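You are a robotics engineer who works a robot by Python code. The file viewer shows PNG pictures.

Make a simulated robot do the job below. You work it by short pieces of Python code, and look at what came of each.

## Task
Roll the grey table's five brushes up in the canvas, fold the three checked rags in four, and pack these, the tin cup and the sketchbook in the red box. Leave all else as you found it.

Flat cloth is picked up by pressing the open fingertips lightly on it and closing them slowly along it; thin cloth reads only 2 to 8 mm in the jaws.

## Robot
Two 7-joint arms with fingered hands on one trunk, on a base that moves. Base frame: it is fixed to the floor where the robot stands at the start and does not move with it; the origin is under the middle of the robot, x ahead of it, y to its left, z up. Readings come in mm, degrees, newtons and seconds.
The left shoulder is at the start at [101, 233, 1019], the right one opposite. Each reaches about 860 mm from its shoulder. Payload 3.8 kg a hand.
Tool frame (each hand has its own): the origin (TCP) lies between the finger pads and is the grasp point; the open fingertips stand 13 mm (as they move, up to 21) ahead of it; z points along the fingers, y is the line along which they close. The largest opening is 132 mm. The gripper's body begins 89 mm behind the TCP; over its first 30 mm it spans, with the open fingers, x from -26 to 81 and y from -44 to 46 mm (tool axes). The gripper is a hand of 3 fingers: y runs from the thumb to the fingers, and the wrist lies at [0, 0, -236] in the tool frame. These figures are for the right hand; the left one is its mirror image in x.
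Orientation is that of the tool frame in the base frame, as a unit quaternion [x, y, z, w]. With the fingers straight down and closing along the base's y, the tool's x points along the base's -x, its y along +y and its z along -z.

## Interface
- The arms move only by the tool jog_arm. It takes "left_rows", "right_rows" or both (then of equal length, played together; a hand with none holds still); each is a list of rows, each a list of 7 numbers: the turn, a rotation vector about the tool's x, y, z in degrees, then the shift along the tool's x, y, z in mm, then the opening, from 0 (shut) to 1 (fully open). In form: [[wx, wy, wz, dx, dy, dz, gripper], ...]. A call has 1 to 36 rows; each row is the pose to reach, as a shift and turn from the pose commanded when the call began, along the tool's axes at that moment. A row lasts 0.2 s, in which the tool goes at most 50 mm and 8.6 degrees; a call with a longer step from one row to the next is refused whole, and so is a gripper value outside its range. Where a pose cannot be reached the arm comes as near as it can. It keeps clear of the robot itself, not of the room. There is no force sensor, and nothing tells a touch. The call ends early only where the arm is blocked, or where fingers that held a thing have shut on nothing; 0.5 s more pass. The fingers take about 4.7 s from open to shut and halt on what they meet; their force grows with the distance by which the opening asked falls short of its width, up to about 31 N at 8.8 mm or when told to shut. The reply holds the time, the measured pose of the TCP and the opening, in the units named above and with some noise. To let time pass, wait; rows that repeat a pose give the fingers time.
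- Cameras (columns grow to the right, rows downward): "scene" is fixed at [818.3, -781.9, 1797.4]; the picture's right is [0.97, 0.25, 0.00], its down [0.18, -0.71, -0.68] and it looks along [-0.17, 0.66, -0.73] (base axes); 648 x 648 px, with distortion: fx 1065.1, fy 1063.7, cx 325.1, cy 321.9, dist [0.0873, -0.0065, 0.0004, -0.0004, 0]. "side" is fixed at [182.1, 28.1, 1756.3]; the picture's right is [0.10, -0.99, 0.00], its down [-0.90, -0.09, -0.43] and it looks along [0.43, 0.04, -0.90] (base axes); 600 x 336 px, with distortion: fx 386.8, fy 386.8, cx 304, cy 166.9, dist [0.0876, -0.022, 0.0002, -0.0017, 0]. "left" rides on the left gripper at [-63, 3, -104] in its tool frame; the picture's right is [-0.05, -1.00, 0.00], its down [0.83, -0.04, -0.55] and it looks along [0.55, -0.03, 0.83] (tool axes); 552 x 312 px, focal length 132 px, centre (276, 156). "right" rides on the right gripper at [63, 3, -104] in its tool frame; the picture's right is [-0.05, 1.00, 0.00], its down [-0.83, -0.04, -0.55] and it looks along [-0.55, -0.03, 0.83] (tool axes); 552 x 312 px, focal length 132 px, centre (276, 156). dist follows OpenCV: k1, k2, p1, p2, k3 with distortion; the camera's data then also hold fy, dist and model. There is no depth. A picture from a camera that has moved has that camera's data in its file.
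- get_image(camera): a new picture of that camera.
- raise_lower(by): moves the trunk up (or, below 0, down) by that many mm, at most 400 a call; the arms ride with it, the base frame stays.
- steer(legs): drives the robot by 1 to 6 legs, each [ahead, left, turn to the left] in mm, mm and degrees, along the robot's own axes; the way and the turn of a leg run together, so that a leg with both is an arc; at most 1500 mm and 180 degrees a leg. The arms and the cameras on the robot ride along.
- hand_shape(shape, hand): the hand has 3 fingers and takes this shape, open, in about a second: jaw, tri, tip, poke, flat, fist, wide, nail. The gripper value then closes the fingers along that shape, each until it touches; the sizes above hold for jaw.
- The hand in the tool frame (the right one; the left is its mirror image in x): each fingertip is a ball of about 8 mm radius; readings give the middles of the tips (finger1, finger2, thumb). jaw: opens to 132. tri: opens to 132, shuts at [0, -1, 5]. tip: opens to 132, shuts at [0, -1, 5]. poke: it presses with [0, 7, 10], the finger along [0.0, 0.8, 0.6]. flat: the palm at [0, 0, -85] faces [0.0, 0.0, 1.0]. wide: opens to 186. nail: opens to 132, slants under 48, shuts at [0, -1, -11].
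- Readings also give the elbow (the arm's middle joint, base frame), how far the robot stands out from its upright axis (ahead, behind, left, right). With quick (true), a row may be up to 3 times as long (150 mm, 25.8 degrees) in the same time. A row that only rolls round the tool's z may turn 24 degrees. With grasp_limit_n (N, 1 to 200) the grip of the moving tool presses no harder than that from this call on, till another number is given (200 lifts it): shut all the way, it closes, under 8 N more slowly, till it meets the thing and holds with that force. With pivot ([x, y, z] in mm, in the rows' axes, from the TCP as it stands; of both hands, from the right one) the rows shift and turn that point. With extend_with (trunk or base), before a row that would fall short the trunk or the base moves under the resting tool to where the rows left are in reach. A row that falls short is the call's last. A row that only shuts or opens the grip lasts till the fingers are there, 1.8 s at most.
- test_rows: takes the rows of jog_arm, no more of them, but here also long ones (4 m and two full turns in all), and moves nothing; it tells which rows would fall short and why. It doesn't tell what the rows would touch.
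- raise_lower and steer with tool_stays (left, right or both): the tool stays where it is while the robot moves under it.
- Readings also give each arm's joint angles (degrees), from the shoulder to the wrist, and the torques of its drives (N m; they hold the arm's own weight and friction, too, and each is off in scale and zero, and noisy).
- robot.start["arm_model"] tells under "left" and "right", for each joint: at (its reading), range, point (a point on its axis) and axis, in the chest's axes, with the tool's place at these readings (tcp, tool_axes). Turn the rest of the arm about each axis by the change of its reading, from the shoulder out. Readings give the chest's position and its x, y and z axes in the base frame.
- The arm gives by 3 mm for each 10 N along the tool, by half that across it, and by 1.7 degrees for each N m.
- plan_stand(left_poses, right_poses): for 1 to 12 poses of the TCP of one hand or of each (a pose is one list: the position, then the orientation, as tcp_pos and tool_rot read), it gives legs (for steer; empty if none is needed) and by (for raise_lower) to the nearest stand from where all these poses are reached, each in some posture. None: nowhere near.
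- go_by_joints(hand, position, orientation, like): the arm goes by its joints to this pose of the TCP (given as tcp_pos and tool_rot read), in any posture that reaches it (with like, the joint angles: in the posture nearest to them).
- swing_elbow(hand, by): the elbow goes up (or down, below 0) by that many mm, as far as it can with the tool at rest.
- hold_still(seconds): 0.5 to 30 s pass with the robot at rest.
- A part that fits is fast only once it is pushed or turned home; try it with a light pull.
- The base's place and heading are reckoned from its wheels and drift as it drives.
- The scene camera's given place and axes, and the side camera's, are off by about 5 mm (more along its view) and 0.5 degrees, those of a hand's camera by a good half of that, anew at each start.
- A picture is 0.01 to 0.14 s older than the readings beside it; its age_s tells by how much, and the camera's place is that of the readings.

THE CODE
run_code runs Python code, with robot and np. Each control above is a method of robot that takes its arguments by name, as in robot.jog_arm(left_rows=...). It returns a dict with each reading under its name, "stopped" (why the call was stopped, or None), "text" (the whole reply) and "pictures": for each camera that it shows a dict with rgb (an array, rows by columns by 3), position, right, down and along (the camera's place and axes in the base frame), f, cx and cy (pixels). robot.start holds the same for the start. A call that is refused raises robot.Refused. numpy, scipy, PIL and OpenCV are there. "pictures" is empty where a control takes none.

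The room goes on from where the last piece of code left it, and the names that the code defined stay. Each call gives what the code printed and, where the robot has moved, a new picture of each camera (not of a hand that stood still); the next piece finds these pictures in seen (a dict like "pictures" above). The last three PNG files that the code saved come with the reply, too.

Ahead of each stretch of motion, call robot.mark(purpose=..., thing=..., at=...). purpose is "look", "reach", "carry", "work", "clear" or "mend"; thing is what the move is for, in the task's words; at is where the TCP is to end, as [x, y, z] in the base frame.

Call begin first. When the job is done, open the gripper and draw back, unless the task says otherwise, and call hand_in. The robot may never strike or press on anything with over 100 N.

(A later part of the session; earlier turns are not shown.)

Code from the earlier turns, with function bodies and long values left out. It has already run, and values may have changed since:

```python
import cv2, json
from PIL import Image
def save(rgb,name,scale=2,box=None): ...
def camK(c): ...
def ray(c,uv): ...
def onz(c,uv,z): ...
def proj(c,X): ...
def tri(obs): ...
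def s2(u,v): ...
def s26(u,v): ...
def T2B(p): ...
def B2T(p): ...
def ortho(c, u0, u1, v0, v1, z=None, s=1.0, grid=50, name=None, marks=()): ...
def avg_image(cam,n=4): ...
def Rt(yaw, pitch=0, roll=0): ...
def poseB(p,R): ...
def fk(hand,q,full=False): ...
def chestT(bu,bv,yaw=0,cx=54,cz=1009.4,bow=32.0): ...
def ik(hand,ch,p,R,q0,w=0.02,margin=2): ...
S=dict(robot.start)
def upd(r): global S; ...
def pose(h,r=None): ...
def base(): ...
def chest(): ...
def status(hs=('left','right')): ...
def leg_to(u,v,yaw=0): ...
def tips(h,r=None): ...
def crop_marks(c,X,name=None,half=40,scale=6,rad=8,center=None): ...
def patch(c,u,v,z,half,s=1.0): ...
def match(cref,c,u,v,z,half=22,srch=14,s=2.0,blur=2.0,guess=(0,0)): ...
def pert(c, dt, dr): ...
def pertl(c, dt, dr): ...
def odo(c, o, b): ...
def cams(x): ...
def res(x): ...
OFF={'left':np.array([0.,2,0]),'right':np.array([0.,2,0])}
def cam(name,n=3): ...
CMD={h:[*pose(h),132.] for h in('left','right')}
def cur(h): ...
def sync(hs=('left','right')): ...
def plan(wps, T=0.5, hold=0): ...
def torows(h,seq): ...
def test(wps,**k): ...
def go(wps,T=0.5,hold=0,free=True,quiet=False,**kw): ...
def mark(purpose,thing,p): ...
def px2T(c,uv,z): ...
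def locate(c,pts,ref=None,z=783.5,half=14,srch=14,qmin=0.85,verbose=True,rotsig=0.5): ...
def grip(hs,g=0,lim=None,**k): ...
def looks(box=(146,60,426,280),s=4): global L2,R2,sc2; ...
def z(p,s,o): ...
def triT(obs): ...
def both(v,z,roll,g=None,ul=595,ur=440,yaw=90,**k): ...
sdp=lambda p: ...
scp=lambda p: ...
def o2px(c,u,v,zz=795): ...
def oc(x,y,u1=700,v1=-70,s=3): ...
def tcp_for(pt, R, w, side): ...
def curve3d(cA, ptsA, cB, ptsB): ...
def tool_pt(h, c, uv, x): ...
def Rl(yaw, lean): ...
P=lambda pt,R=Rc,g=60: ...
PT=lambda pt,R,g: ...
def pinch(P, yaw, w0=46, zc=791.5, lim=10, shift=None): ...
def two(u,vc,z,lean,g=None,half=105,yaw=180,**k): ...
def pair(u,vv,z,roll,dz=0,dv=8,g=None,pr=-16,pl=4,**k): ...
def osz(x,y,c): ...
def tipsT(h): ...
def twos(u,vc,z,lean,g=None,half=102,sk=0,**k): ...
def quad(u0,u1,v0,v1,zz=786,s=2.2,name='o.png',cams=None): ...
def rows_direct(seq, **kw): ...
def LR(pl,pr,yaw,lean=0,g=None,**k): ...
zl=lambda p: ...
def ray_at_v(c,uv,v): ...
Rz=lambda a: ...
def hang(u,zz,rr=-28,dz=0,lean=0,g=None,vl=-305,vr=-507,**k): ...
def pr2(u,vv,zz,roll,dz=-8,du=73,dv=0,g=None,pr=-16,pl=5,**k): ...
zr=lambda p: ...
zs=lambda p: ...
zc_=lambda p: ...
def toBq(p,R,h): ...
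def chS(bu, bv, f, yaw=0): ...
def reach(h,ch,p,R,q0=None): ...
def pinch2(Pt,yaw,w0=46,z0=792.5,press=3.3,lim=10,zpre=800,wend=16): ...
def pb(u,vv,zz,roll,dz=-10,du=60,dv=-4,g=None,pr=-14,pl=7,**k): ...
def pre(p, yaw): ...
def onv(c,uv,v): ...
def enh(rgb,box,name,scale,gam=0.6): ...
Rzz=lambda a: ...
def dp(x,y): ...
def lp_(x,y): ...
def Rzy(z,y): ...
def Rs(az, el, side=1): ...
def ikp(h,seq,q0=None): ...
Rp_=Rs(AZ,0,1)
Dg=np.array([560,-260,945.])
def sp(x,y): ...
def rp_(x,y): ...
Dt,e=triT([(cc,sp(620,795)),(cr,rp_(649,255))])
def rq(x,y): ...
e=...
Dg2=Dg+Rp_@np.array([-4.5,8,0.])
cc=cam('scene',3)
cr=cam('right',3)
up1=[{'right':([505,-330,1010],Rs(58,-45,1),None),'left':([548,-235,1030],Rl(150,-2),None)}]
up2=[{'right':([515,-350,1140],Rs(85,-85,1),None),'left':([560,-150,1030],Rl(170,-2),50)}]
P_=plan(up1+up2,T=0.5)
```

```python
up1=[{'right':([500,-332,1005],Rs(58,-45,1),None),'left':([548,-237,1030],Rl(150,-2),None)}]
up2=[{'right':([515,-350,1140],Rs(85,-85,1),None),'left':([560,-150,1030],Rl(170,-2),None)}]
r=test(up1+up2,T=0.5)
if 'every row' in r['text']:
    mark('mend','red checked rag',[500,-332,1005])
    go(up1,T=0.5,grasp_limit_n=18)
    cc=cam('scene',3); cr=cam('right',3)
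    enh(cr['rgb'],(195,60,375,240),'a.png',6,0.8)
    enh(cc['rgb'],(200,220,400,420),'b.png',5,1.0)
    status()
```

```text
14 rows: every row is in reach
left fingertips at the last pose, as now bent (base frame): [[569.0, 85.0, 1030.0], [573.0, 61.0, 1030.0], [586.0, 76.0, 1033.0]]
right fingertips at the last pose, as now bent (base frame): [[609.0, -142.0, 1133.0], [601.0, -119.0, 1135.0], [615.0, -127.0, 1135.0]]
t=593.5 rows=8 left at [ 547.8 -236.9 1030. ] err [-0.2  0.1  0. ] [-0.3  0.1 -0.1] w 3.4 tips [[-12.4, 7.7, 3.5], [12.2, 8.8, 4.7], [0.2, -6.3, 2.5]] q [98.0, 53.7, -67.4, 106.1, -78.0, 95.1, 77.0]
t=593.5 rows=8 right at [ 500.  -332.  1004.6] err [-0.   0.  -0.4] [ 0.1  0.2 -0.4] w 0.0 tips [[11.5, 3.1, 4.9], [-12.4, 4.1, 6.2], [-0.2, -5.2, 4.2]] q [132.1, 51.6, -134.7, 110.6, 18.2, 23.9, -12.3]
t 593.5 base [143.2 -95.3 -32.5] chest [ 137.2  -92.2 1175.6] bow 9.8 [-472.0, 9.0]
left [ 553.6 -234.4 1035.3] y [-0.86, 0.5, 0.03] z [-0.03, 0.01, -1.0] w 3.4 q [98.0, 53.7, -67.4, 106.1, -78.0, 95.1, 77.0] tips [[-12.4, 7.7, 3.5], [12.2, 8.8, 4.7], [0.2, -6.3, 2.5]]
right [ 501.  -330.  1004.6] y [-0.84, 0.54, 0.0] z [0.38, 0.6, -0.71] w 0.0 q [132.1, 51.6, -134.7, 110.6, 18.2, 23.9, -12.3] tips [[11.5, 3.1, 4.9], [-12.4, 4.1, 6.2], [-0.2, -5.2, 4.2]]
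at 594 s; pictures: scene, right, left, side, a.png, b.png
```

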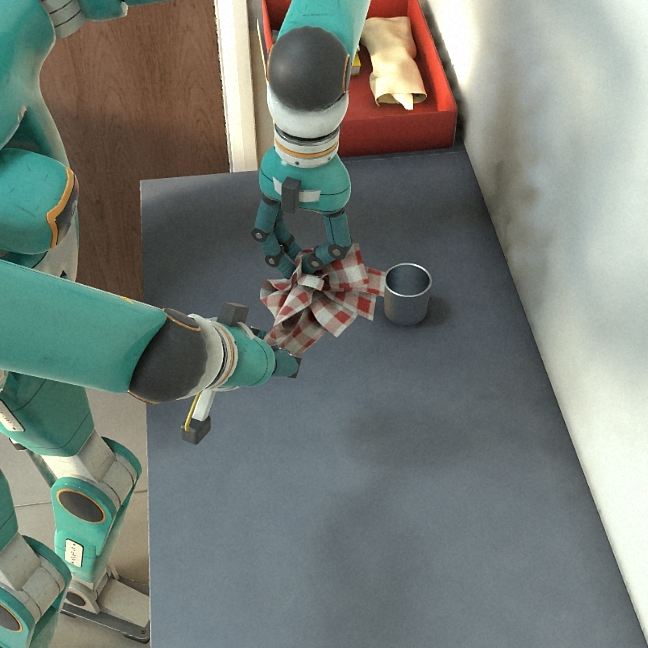

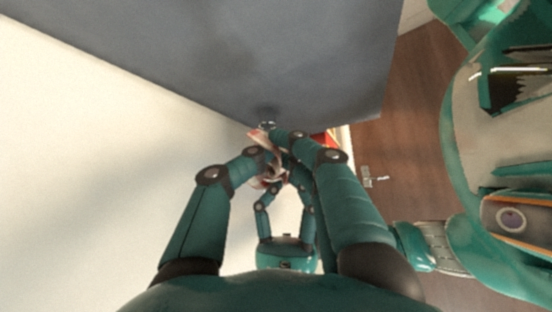

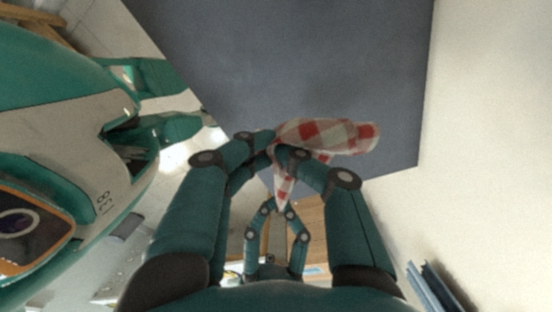

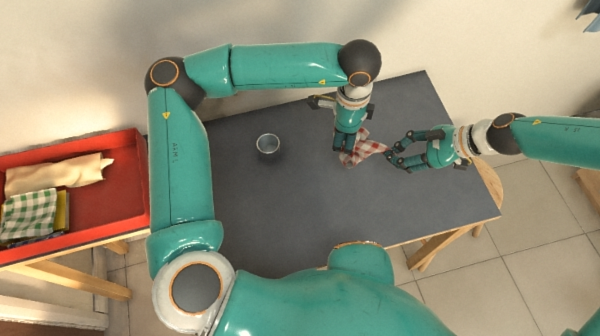

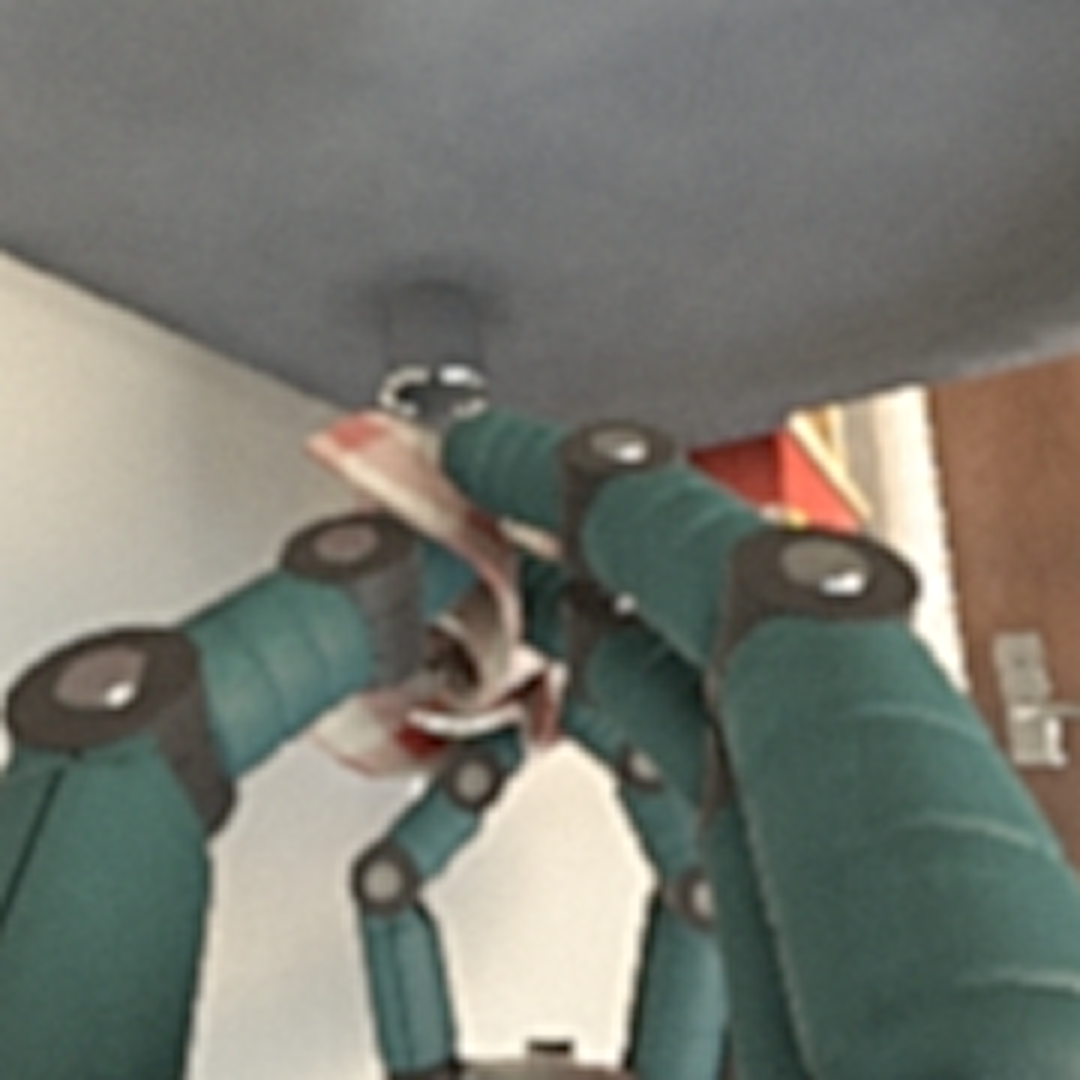

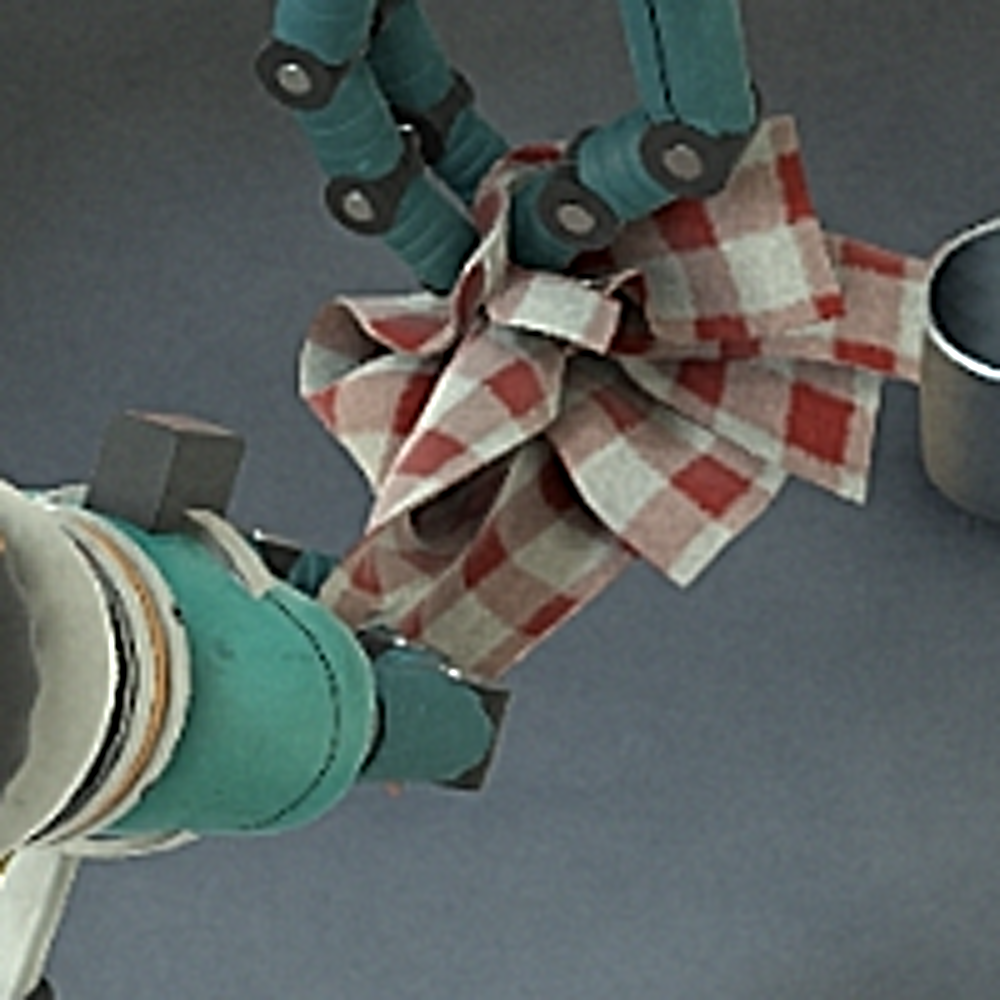

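```python
CMD['left'][2]=S['left_grip_width']
wps=[{'left':([548,-237,1034],Rl(150,-2),26),'right':([502,-335,1020],Rs(60,-50,1),None)},
     {'left':([550,-215,1065],Rl(155,0),42),'right':([512,-352,1075],Rs(70,-68,1),None),'t':0.6},
     {'left':([560,-170,1030],Rs(-100,-70,-1),54),'right':([525,-370,1140],Rs(85,-88,1),None),'t':0.9}]
r=test(wps,T=0.4)
if 'every row' in r['text']:
    mark('mend','red checked rag',[525,-370,1140])
    go(wps,T=0.4)
    cc=cam('scene',3); cr=cam('right',3); cl=cam('left',3); cs=cam('side',3)
    save(cl['rgb'],'a.png',2.4)
    enh(cc['rgb'],(190,260,420,520),'b.png',4,1.0)
    enh(cs['rgb'],(320,100,460,230),'c.png',8,0.8)
```

```text
14 rows: every row is in reach
left fingertips at the last pose, as now bent (base frame): [[577.0, 65.0, 1027.0], [581.0, 42.0, 1034.0], [593.0, 57.0, 1033.0]]
right fingertips at the last pose, as now bent (base frame): [[626.0, -156.0, 1135.0], [618.0, -134.0, 1135.0], [631.0, -143.0, 1136.0]]
t=596.9 rows=14 left at [ 560.1 -169.9 1030.1] err [0.1 0.1 0.1] [-0.2 -0.3  0.1] w 52.8 tips [[-12.5, 34.5, 5.5], [12.2, 33.8, 4.2], [-0.3, -34.9, 4.0]] q [84.0, 80.6, -58.5, 126.3, -77.7, 72.7, 88.7]
t=596.9 rows=14 right at [ 524.8 -370.3 1140.2] err [-0.2 -0.3  0.2] [ 0.1 -0.2  0.2] w 0.0 tips [[12.3, 1.7, 5.0], [-12.4, 4.1, 6.2], [-0.2, -5.2, 4.2]] q [146.7, 35.3, -124.7, 79.1, -29.8, 73.2, 17.8]
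at 598 s; pictures: scene, right, left, side, a.png, b.png, c.png
```

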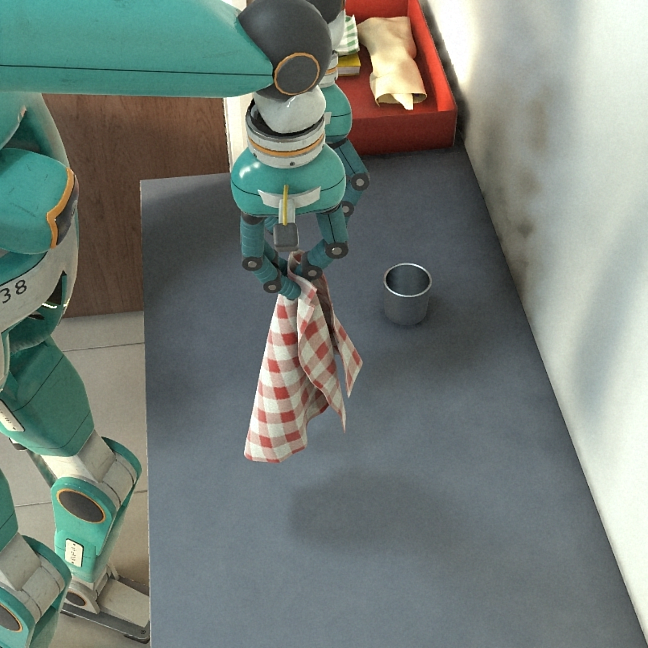

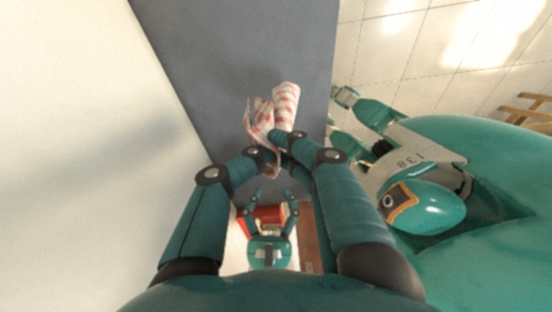

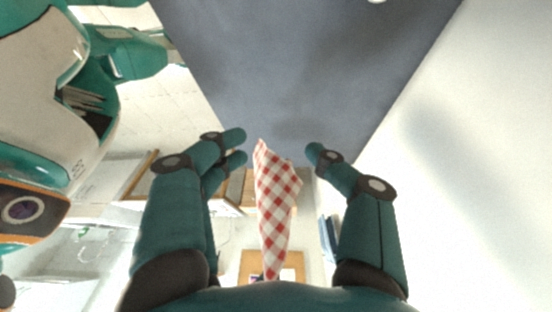

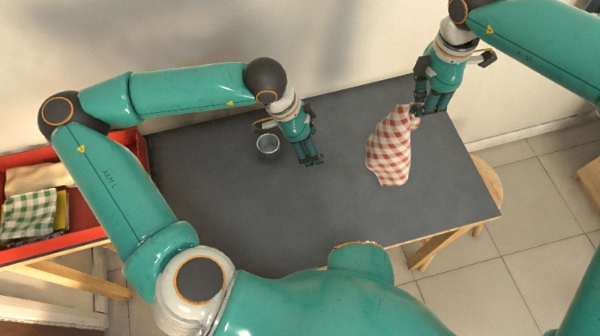

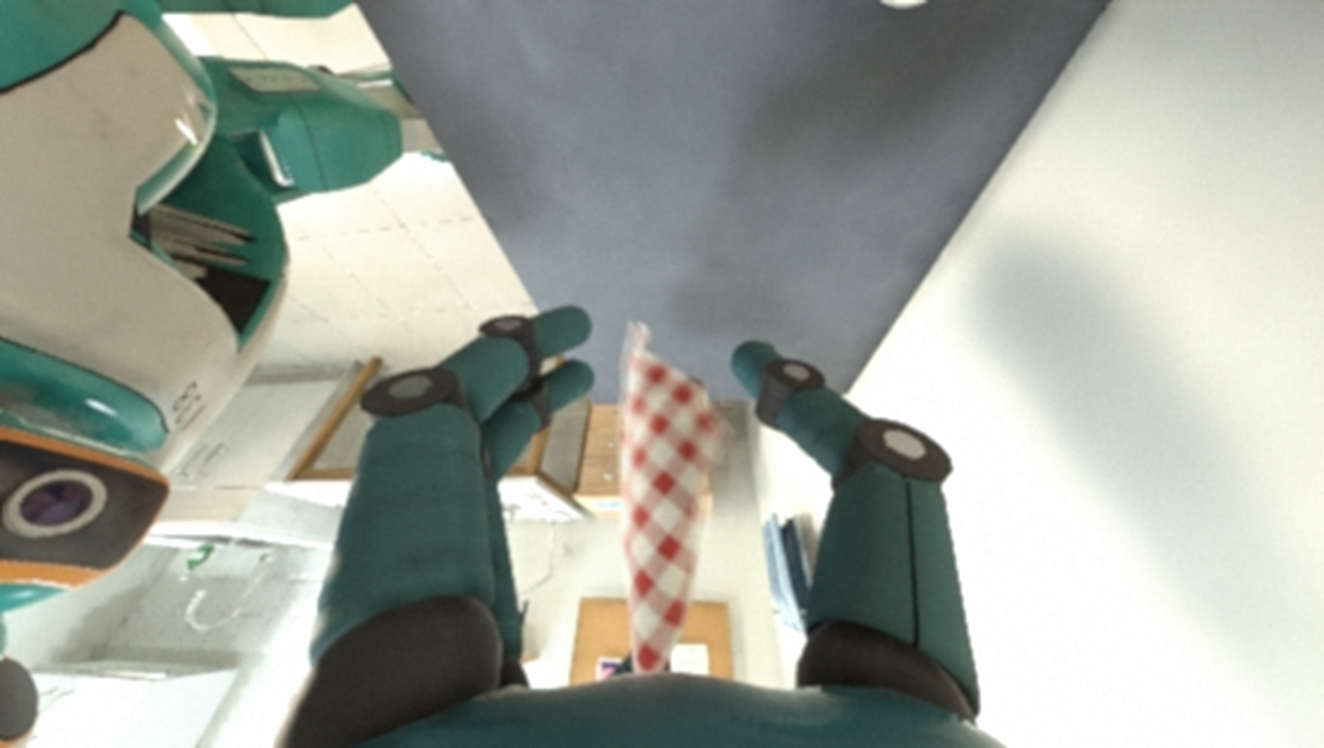

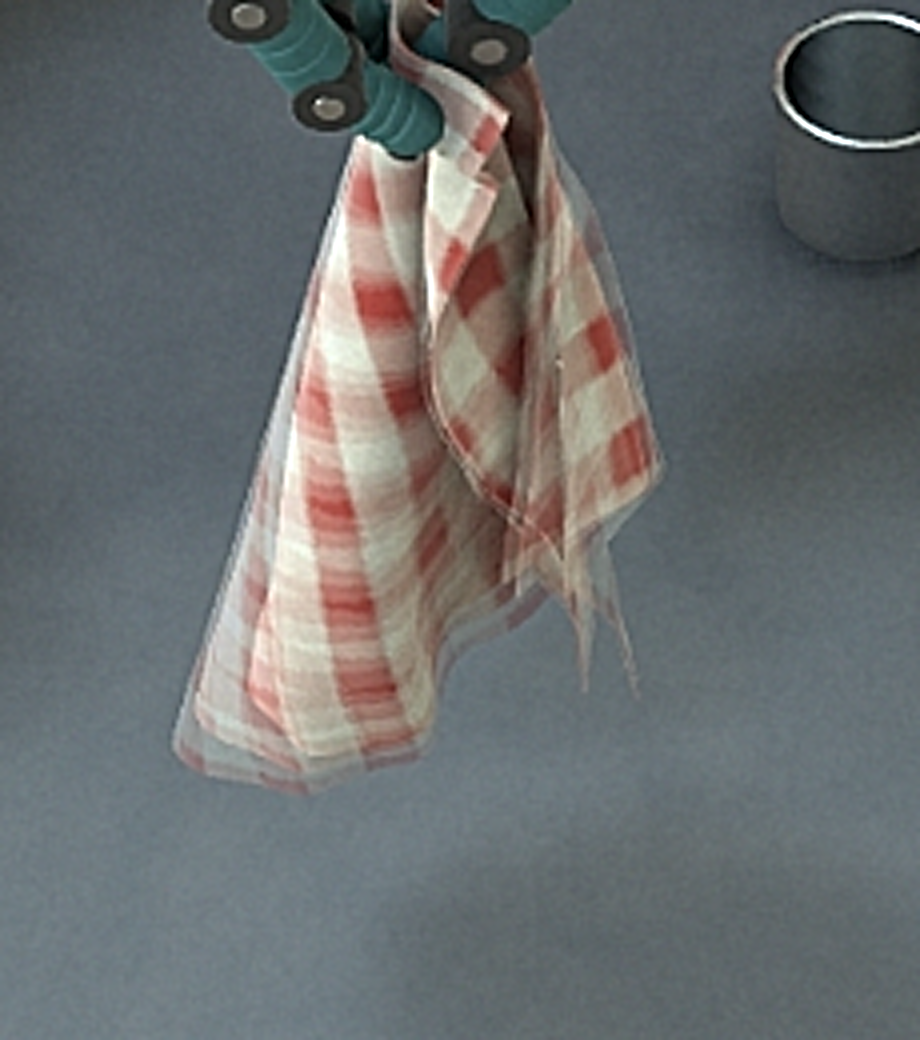

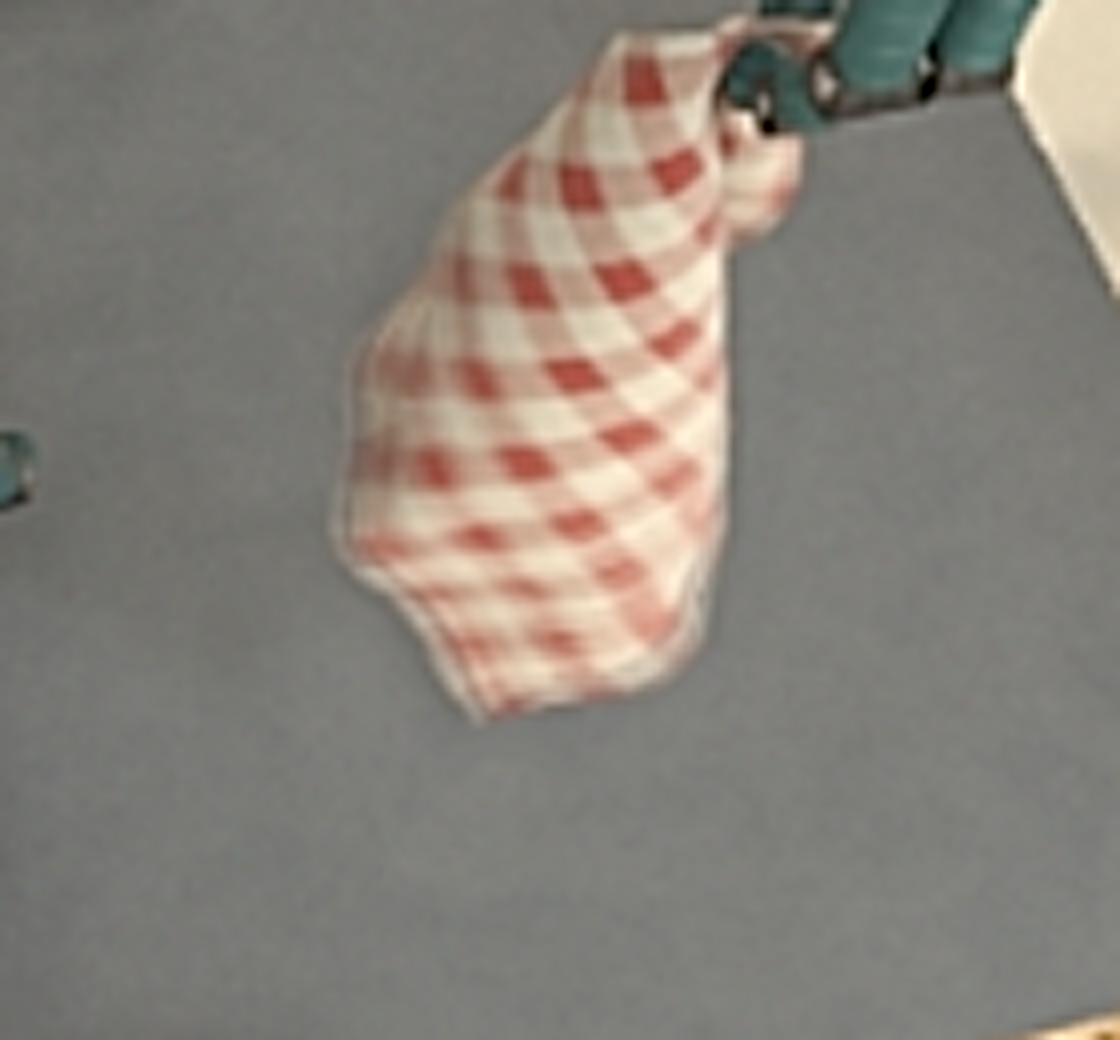

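```python
upd(robot.hold_still(seconds=2.5))
cc=cam('scene',2); cr=cam('right',2); cl=cam('left',2); cs=cam('side',2)
a_=cv2.resize(cl['rgb'][110:290,220:340],None,fx=5,fy=5,interpolation=cv2.INTER_CUBIC)
b_=cv2.resize(cr['rgb'][60:210,210:330],None,fx=6,fy=6,interpolation=cv2.INTER_CUBIC)
Image.fromarray(np.hstack([a_,b_])).save('a.png')
enh(cc['rgb'],(220,260,400,500),'b.png',5,1.0)
enh(cs['rgb'],(320,90,460,220),'c.png',8,0.8)
```

```text
at 603 s; pictures: scene, side, a.png, b.png, c.png
```

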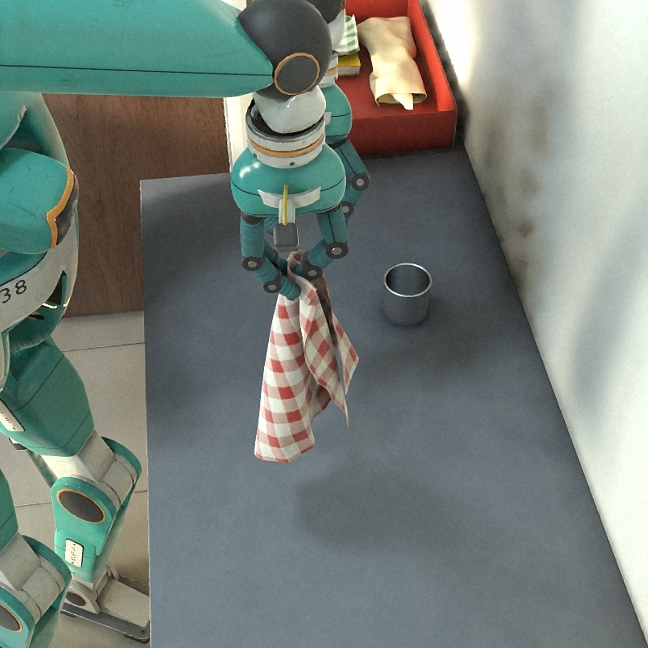

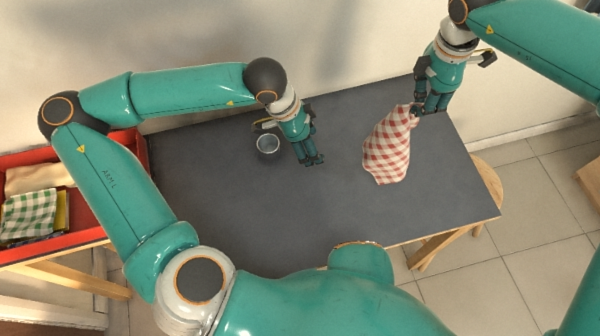

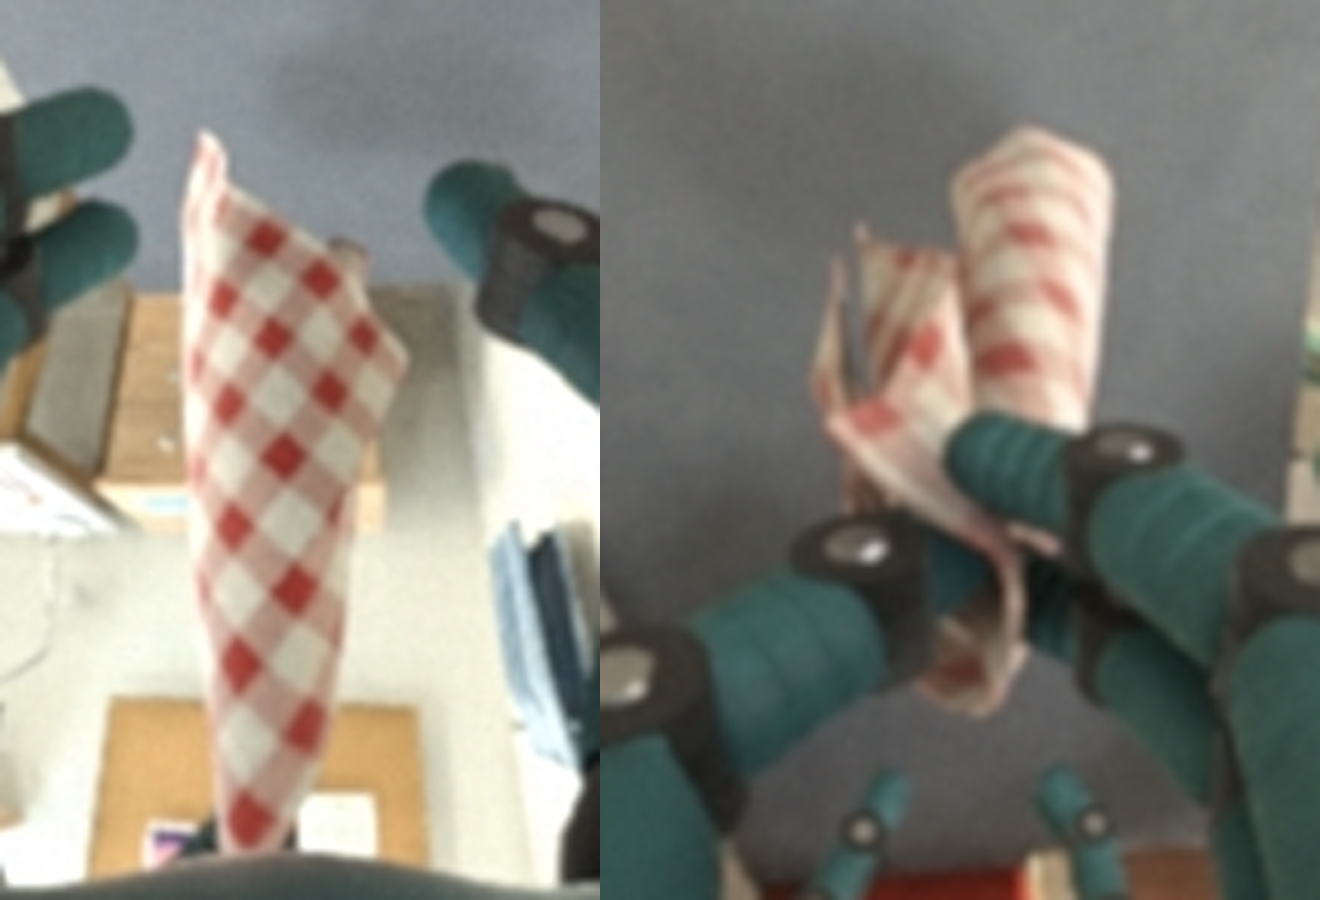

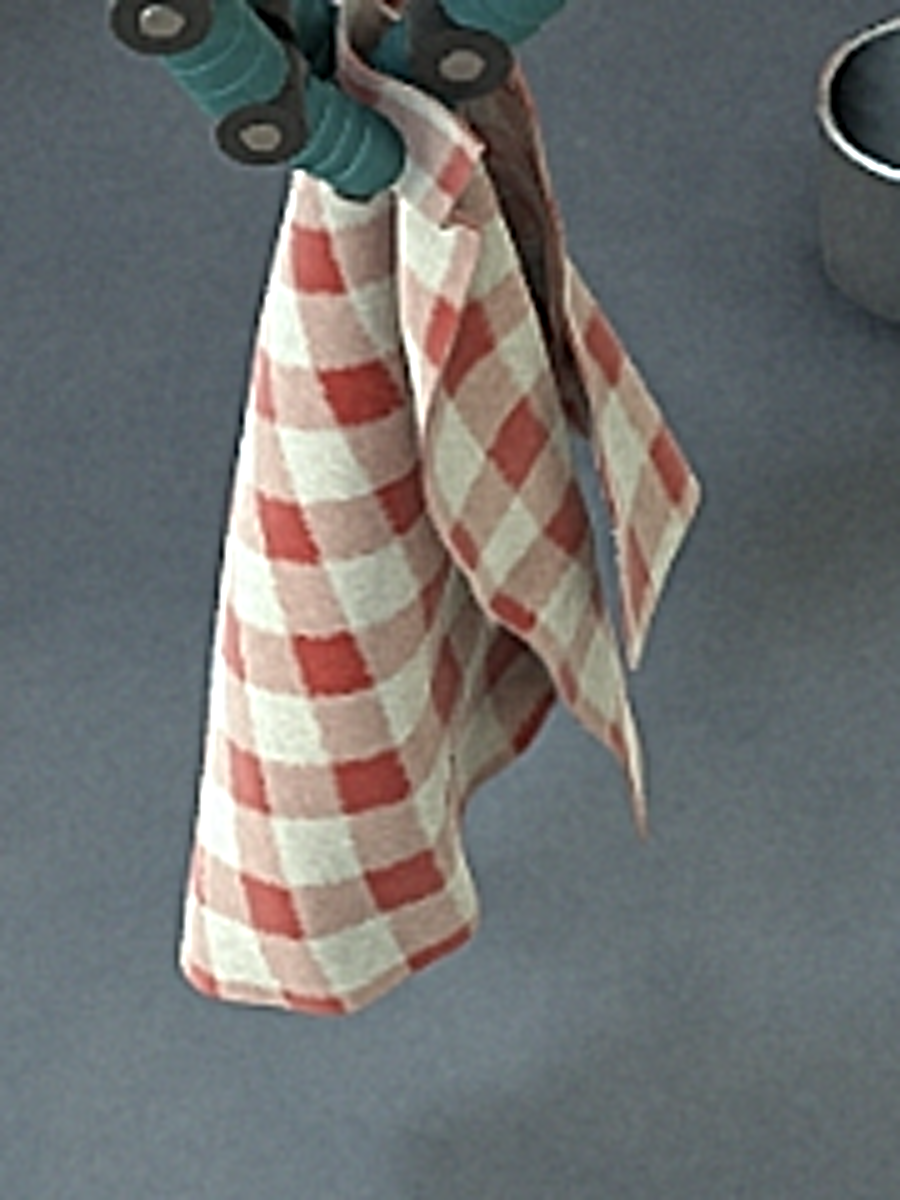

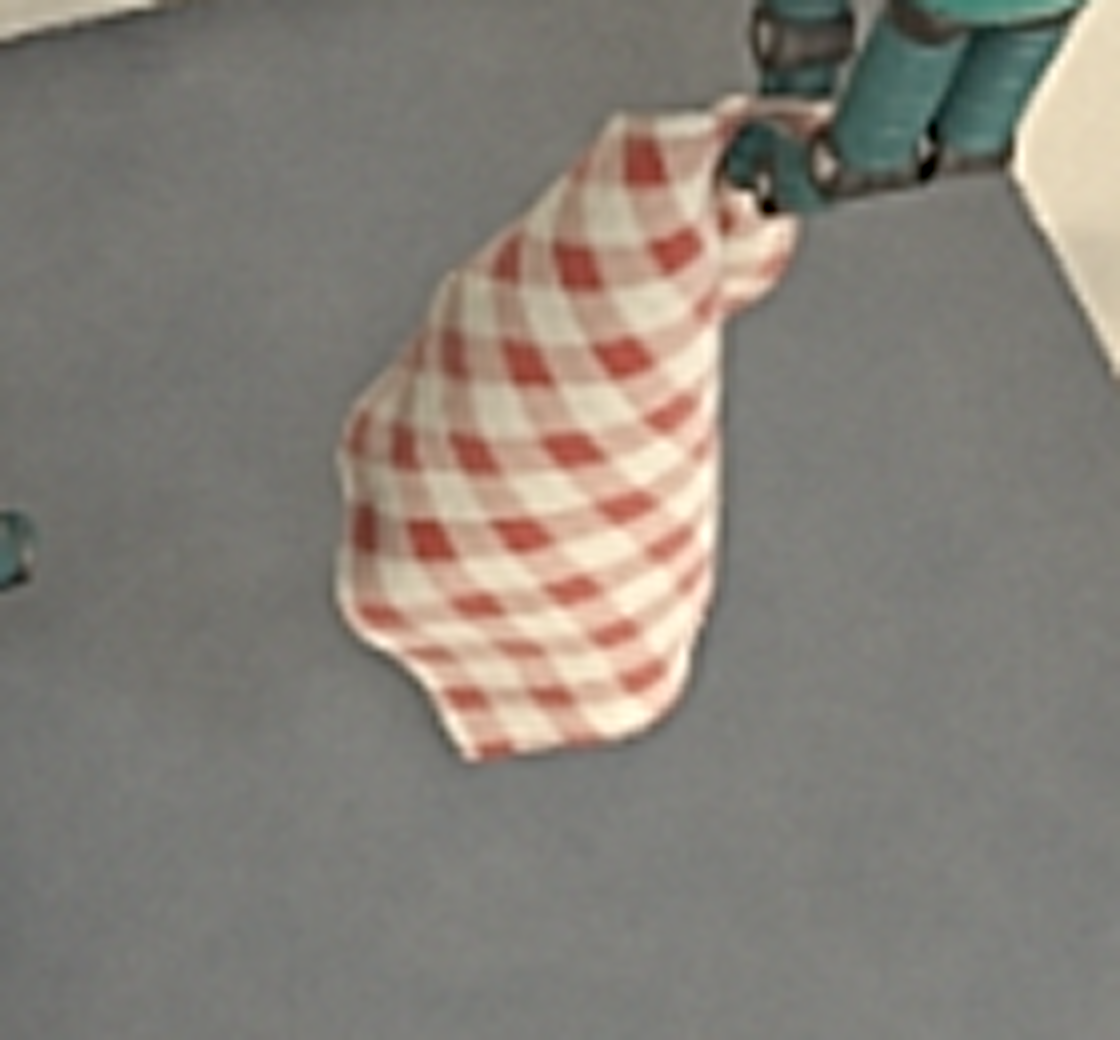

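```python
def sp(x,y): return (220+x/5-.5,260+y/5-.5)
def rq(x,y): return (210+(x-600)/6-.5,60+y/6-.5)
def lq(x,y): return (220+x/5-.5,110+y/5-.5)
def dq(x,y): return (320+x/8-.5,90+y/8-.5)
print('C',triT([(cc,sp(635,668)),(cr,rq(838,255))]))
print('A',triT([(cc,sp(645,838)),(cr,rq(860,222))]))
print('K',triT([(cc,sp(700,490)),(cl,lq(408,360))]),triT([(cc,sp(700,490)),(cr,rq(812,375))]))
print('B',triT([(cs,dq(468,760)),(cl,lq(203,130))]))
def back(p):
    X=T2B(np.array([p],float))
    return 'sc',np.round((proj(cc,X)[0]+.5-[220,260])*5),'L',np.round((proj(cl,X)[0]+.5-[220,110])*5),'R',np.round((proj(cr,X)[0]+.5-[210,60])*6+[600,0]),'sd',np.round((proj(cs,X)[0]+.5-[320,90])*8)
for s_ in (sp(635,668),sp(645,838),sp(700,490)):
    for z_ in (860,880,900,920,940,960,980):
        p_=px2T(cc,s_,z_);print(np.round(p_),back(p_))
    print()
```

```text
C (array([ 571.9, -383.5,  994.3]), [0.4, 0.4])
A (array([ 574.4, -381.1,  936.5]), [0.8, 0.8])
K (array([ 591.7, -333.3,  986.4]), [1.6, 1.6]) (array([ 587.8, -352.3, 1007.3]), [2.3, 2.3])
B (array([ 494.6, -323.1,  853.7]), [1.5, 1.5])
[ 590. -275.  860.] ('sc', array([635., 668.]), 'L', array([385.,  52.]), 'R', array([899., 413.]), 'sd', array([226., 534.]))
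[ 587. -291.  880.] ('sc', array([635., 668.]), 'L', array([382., 108.]), 'R', array([893., 398.]), 'sd', array([283., 500.]))
[ 585. -307.  900.] ('sc', array([635., 668.]), 'L', array([380., 165.]), 'R', array([886., 382.]), 'sd', array([342., 465.]))
[ 582. -324.  920.] ('sc', array([635., 668.]), 'L', array([377., 220.]), 'R', array([879., 363.]), 'sd', array([403., 429.]))
[ 579. -340.  940.] ('sc', array([635., 668.]), 'L', array([375., 276.]), 'R', array([870., 341.]), 'sd', array([466., 391.]))
[ 577. -356.  960.] ('sc', array([635., 668.]), 'L', array([372., 330.]), 'R', array([859., 314.]), 'sd', array([532., 352.]))
[ 574. -372.  980.] ('sc', array([635., 668.]), 'L', array([370., 385.]), 'R', array([846., 283.]), 'sd', array([601., 311.]))

[ 585. -323.  860.] ('sc', array([645., 838.]), 'L', array([375., 127.]), 'R', array([888., 319.]), 'sd', array([371., 511.]))
[ 582. -338.  880.] ('sc', array([645., 838.]), 'L', array([373., 176.]), 'R', array([881., 299.]), 'sd', array([427., 478.]))
[ 580. -353.  900.] ('sc', array([645., 838.]), 'L', array([371., 225.]), 'R', array([874., 276.]), 'sd', array([485., 443.]))
[ 577. -368.  920.] ('sc', array([645., 838.]), 'L', array([369., 273.]), 'R', array([865., 249.]), 'sd', array([546., 406.]))
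[ 575. -384.  940.] ('sc', array([645., 838.]), 'L', array([367., 321.]), 'R', array([854., 218.]), 'sd', array([609., 369.]))
[ 572. -399.  960.] ('sc', array([645., 838.]), 'L', array([365., 369.]), 'R', array([841., 180.]), 'sd', array([674., 330.]))
[ 570. -414.  980.] ('sc', array([645., 838.]), 'L', array([363., 417.]), 'R', array([826., 133.]), 'sd', array([742., 289.]))

[ 613. -224.  860.] ('sc', array([700., 490.]), 'L', array([444., -58.]), 'R', array([877., 502.]), 'sd', array([ 56., 512.]))
[ 610. -242.  880.] ('sc', array([700., 490.]), 'L', array([439.,  11.]), 'R', array([871., 493.]), 'sd', array([113., 479.]))
[ 607. -259.  900.] ('sc', array([700., 490.]), 'L', array([435.,  79.]), 'R', array([864., 482.]), 'sd', array([172., 444.]))
[ 604. -276.  920.] ('sc', array([700., 490.]), 'L', array([430., 146.]), 'R', array([856., 469.]), 'sd', array([234., 408.]))
[ 601. -293.  940.] ('sc', array([700., 490.]), 'L', array([426., 212.]), 'R', array([846., 455.]), 'sd', array([297., 370.]))
[ 597. -310.  960.] ('sc', array([700., 490.]), 'L', array([422., 276.]), 'R', array([835., 438.]), 'sd', array([363., 331.]))
[ 594. -328.  980.] ('sc', array([700., 490.]), 'L', array([417., 340.]), 'R', array([822., 418.]), 'sd', array([432., 291.]))
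at 603 s; pictures: none, as the robot has not moved
```

```python
Rr0=CMD['right'][1].copy(); pr0=np.array([525,-370,1140.]); pr1=np.array([555,-345,1140.])
TH_=172
def rotp(p,th=TH_): return pr1+Rzz(th)@(np.array(p,float)-pr0)
Ag=rotp([571,-364,953]); print(Ag)
RL_=Rs(90+TH_,-22,-1)
pre_=Ag-RL_[:,2]*85
wps=[{'right':((pr0+pr1)/2,Rzz(TH_/2)@Rr0,None),'left':([540,-195,1010],Rs(-99,-48,-1),44)},
     {'right':(pr1,Rzz(TH_)@Rr0,None),'left':(pre_,RL_,34)}]
r=test(wps+[{'left':(Ag,RL_,None)}],T=0.9)
CH=chest()
P_=plan(wps,T=0.9)
ikp('right',[(p-OFF['right'],R) for p,R,g in P_['right'][::4]]+[(pr1,Rzz(TH_)@Rr0)])
ikp('left',[(p-OFF['left'],R) for p,R,g in P_['left'][::4]]+[(Ag,RL_)])
```

```text
[ 508.6 -344.5  953. ]
28 rows: every row is in reach
left fingertips at the last pose, as now bent (base frame): [[572.0, -133.0, 945.0], [574.0, -142.0, 967.0], [640.0, -120.0, 956.0]]
right fingertips at the last pose, as now bent (base frame): [[644.0, -98.0, 1135.0], [650.0, -121.0, 1134.0], [639.0, -111.0, 1136.0]]
right [ 525. -370. 1140.] e 0.0 er 0.0 [ 147.   35. -125.   79.  -30.   73.   17.] elbow [ 237. -430. 1434.]
right [ 529. -367. 1140.] e 0.0 er 0.0 [ 144.   35. -120.   77.  -34.   76.   -1.] elbow [ 244. -437. 1424.]
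right [ 534. -362. 1140.] e 0.0 er 0.0 [ 140.   35. -113.   75.  -39.   80.  -30.] elbow [ 255. -445. 1409.]
right [ 540. -358. 1140.] e 0.0 er 0.0 [ 137.   34. -107.   72.  -44.   84.  -59.] elbow [ 265. -448. 1395.]
right [ 546. -353. 1140.] e 0.0 er 0.0 [ 134.   33. -102.   71.  -49.   87.  -89.] elbow [ 274. -450. 1383.]
right [ 551. -348. 1140.] e 0.0 er 0.0 [ 131.   33.  -97.   70.  -54.   89. -119.] elbow [ 280. -453. 1373.]
right [ 555. -345. 1140.] e 0.0 er 0.0 [ 130.   32.  -94.   70.  -56.   90. -138.] elbow [ 284. -454. 1366.]
right [ 555. -345. 1140.] e 0.0 er 0.0 [ 130.   32.  -94.   70.  -57.   90. -139.] elbow [ 284. -454. 1366.]
left [ 560. -170. 1030.] e 0.0 er 0.0 [ 84.  80. -58. 126. -78.  73.  89.] elbow [ 595.  211. 1236.]
left [ 555. -176. 1025.] e 0.0 er 0.0 [ 80.  83. -58. 128. -78.  66.  88.] elbow [ 589.  226. 1231.]
left [ 547. -186. 1017.] e 0.0 er 0.0 [ 75.  86. -57. 132. -80.  54.  87.] elbow [ 580.  246. 1225.]
left [ 540. -198. 1010.] e 0.0 er 0.0 [ 69.  88. -57. 134. -83.  43.  86.] elbow [ 572.  260. 1216.]
left [ 532. -222. 1001.] e 0.0 er 0.0 [ 63.  86. -57. 135. -91.  30.  87.] elbow [ 574.  260. 1194.]
left [ 525. -248.  991.] e 0.0 er 0.0 [  55.   81.  -56.  133. -103.   21.   92.] elbow [ 577.  254. 1157.]
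left [ 520. -266.  985.] e 0.0 er 0.0 [  49.   75.  -54.  132. -111.   16.   94.] elbow [ 575.  249. 1122.]
left [ 509. -345.  953.] e 0.0 er 0.0 [  50.   56.  -53.  122. -125.   25.  100.] elbow [ 582.  172. 1044.]
at 603 s; pictures: scene, side
```

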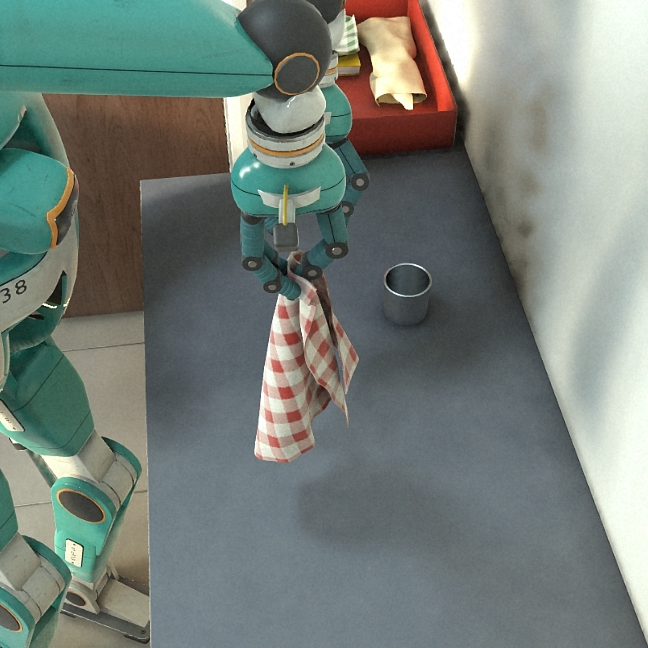

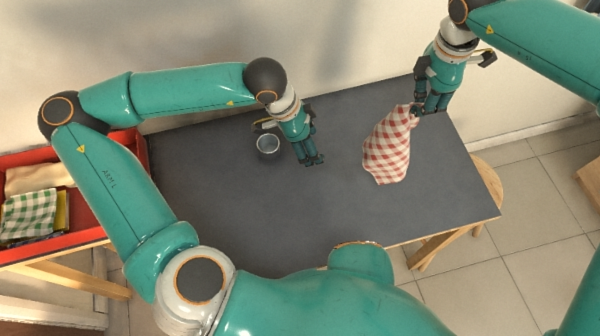

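```python
mark('mend','red checked rag',Ag)
go(wps,T=0.9)
```

```text
t=608.9 rows=26 left at [ 519.3 -266.2  984.1] err [-0.3  0.3 -0.7] [ 0.4  0.  -0.3] w 33.2 tips [[-11.9, 24.6, 4.7], [12.9, 24.2, 4.8], [-0.3, -26.0, 4.2]] q [51.3, 76.0, -56.6, 131.5, -111.4, 14.5, 94.9]
t=608.9 rows=26 right at [ 555.  -345.3 1139.6] err [-0.  -0.3 -0.4] [ 0.2  0.1 -0.1] w 0.0 tips [[12.3, -0.1, 3.5], [-11.8, 3.7, 4.4], [-0.7, -5.4, 3.9]] q [128.5, 32.0, -92.2, 69.6, -57.9, 91.1, -138.4]
at 609 s; pictures: scene, right, left, side
```

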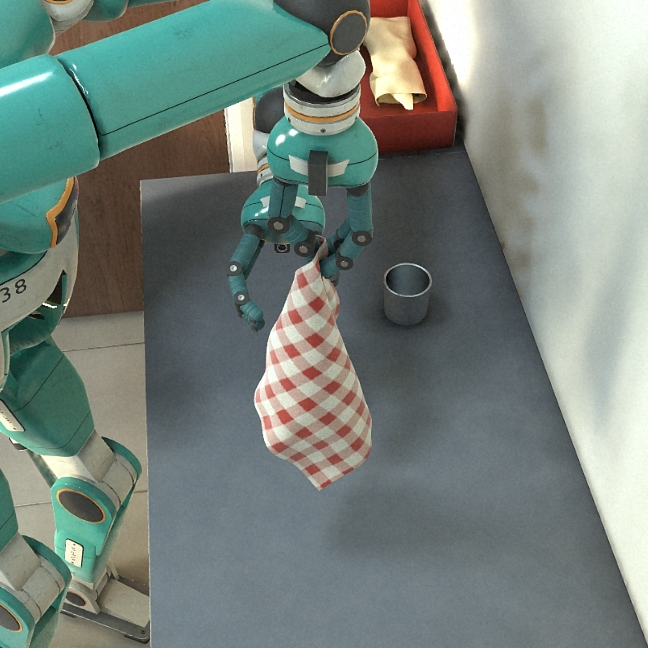

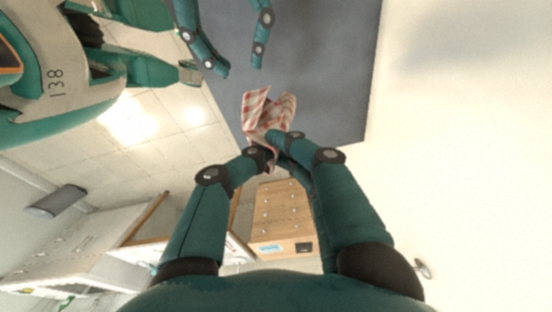

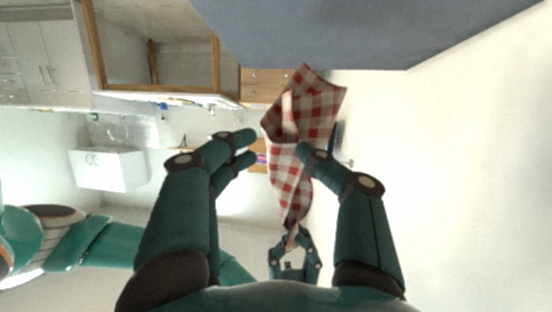

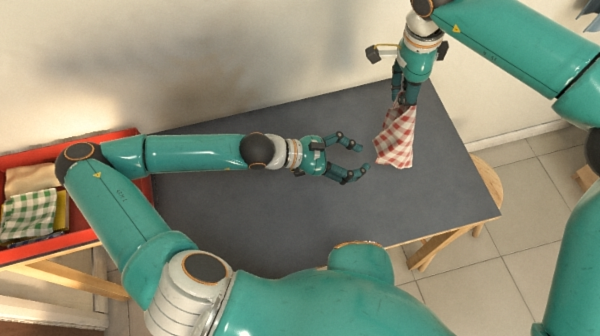

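```python
cc=cam('scene',1); cr=cam('right',1); cl=cam('left',2); cs=cam('side',2)
a_=cv2.resize(cl['rgb'][60:260,220:340],None,fx=5,fy=5,interpolation=cv2.INTER_CUBIC)
b_=cv2.resize(cr['rgb'][50:250,210:330],None,fx=5,fy=5,interpolation=cv2.INTER_CUBIC)
Image.fromarray(np.hstack([a_,b_])).save('a.png')
enh(cc['rgb'],(230,240,410,480),'b.png',5,1.0)
enh(cs['rgb'],(310,90,450,220),'c.png',8,0.8)
```

```text
at 610 s; pictures: a.png, b.png, c.png
```

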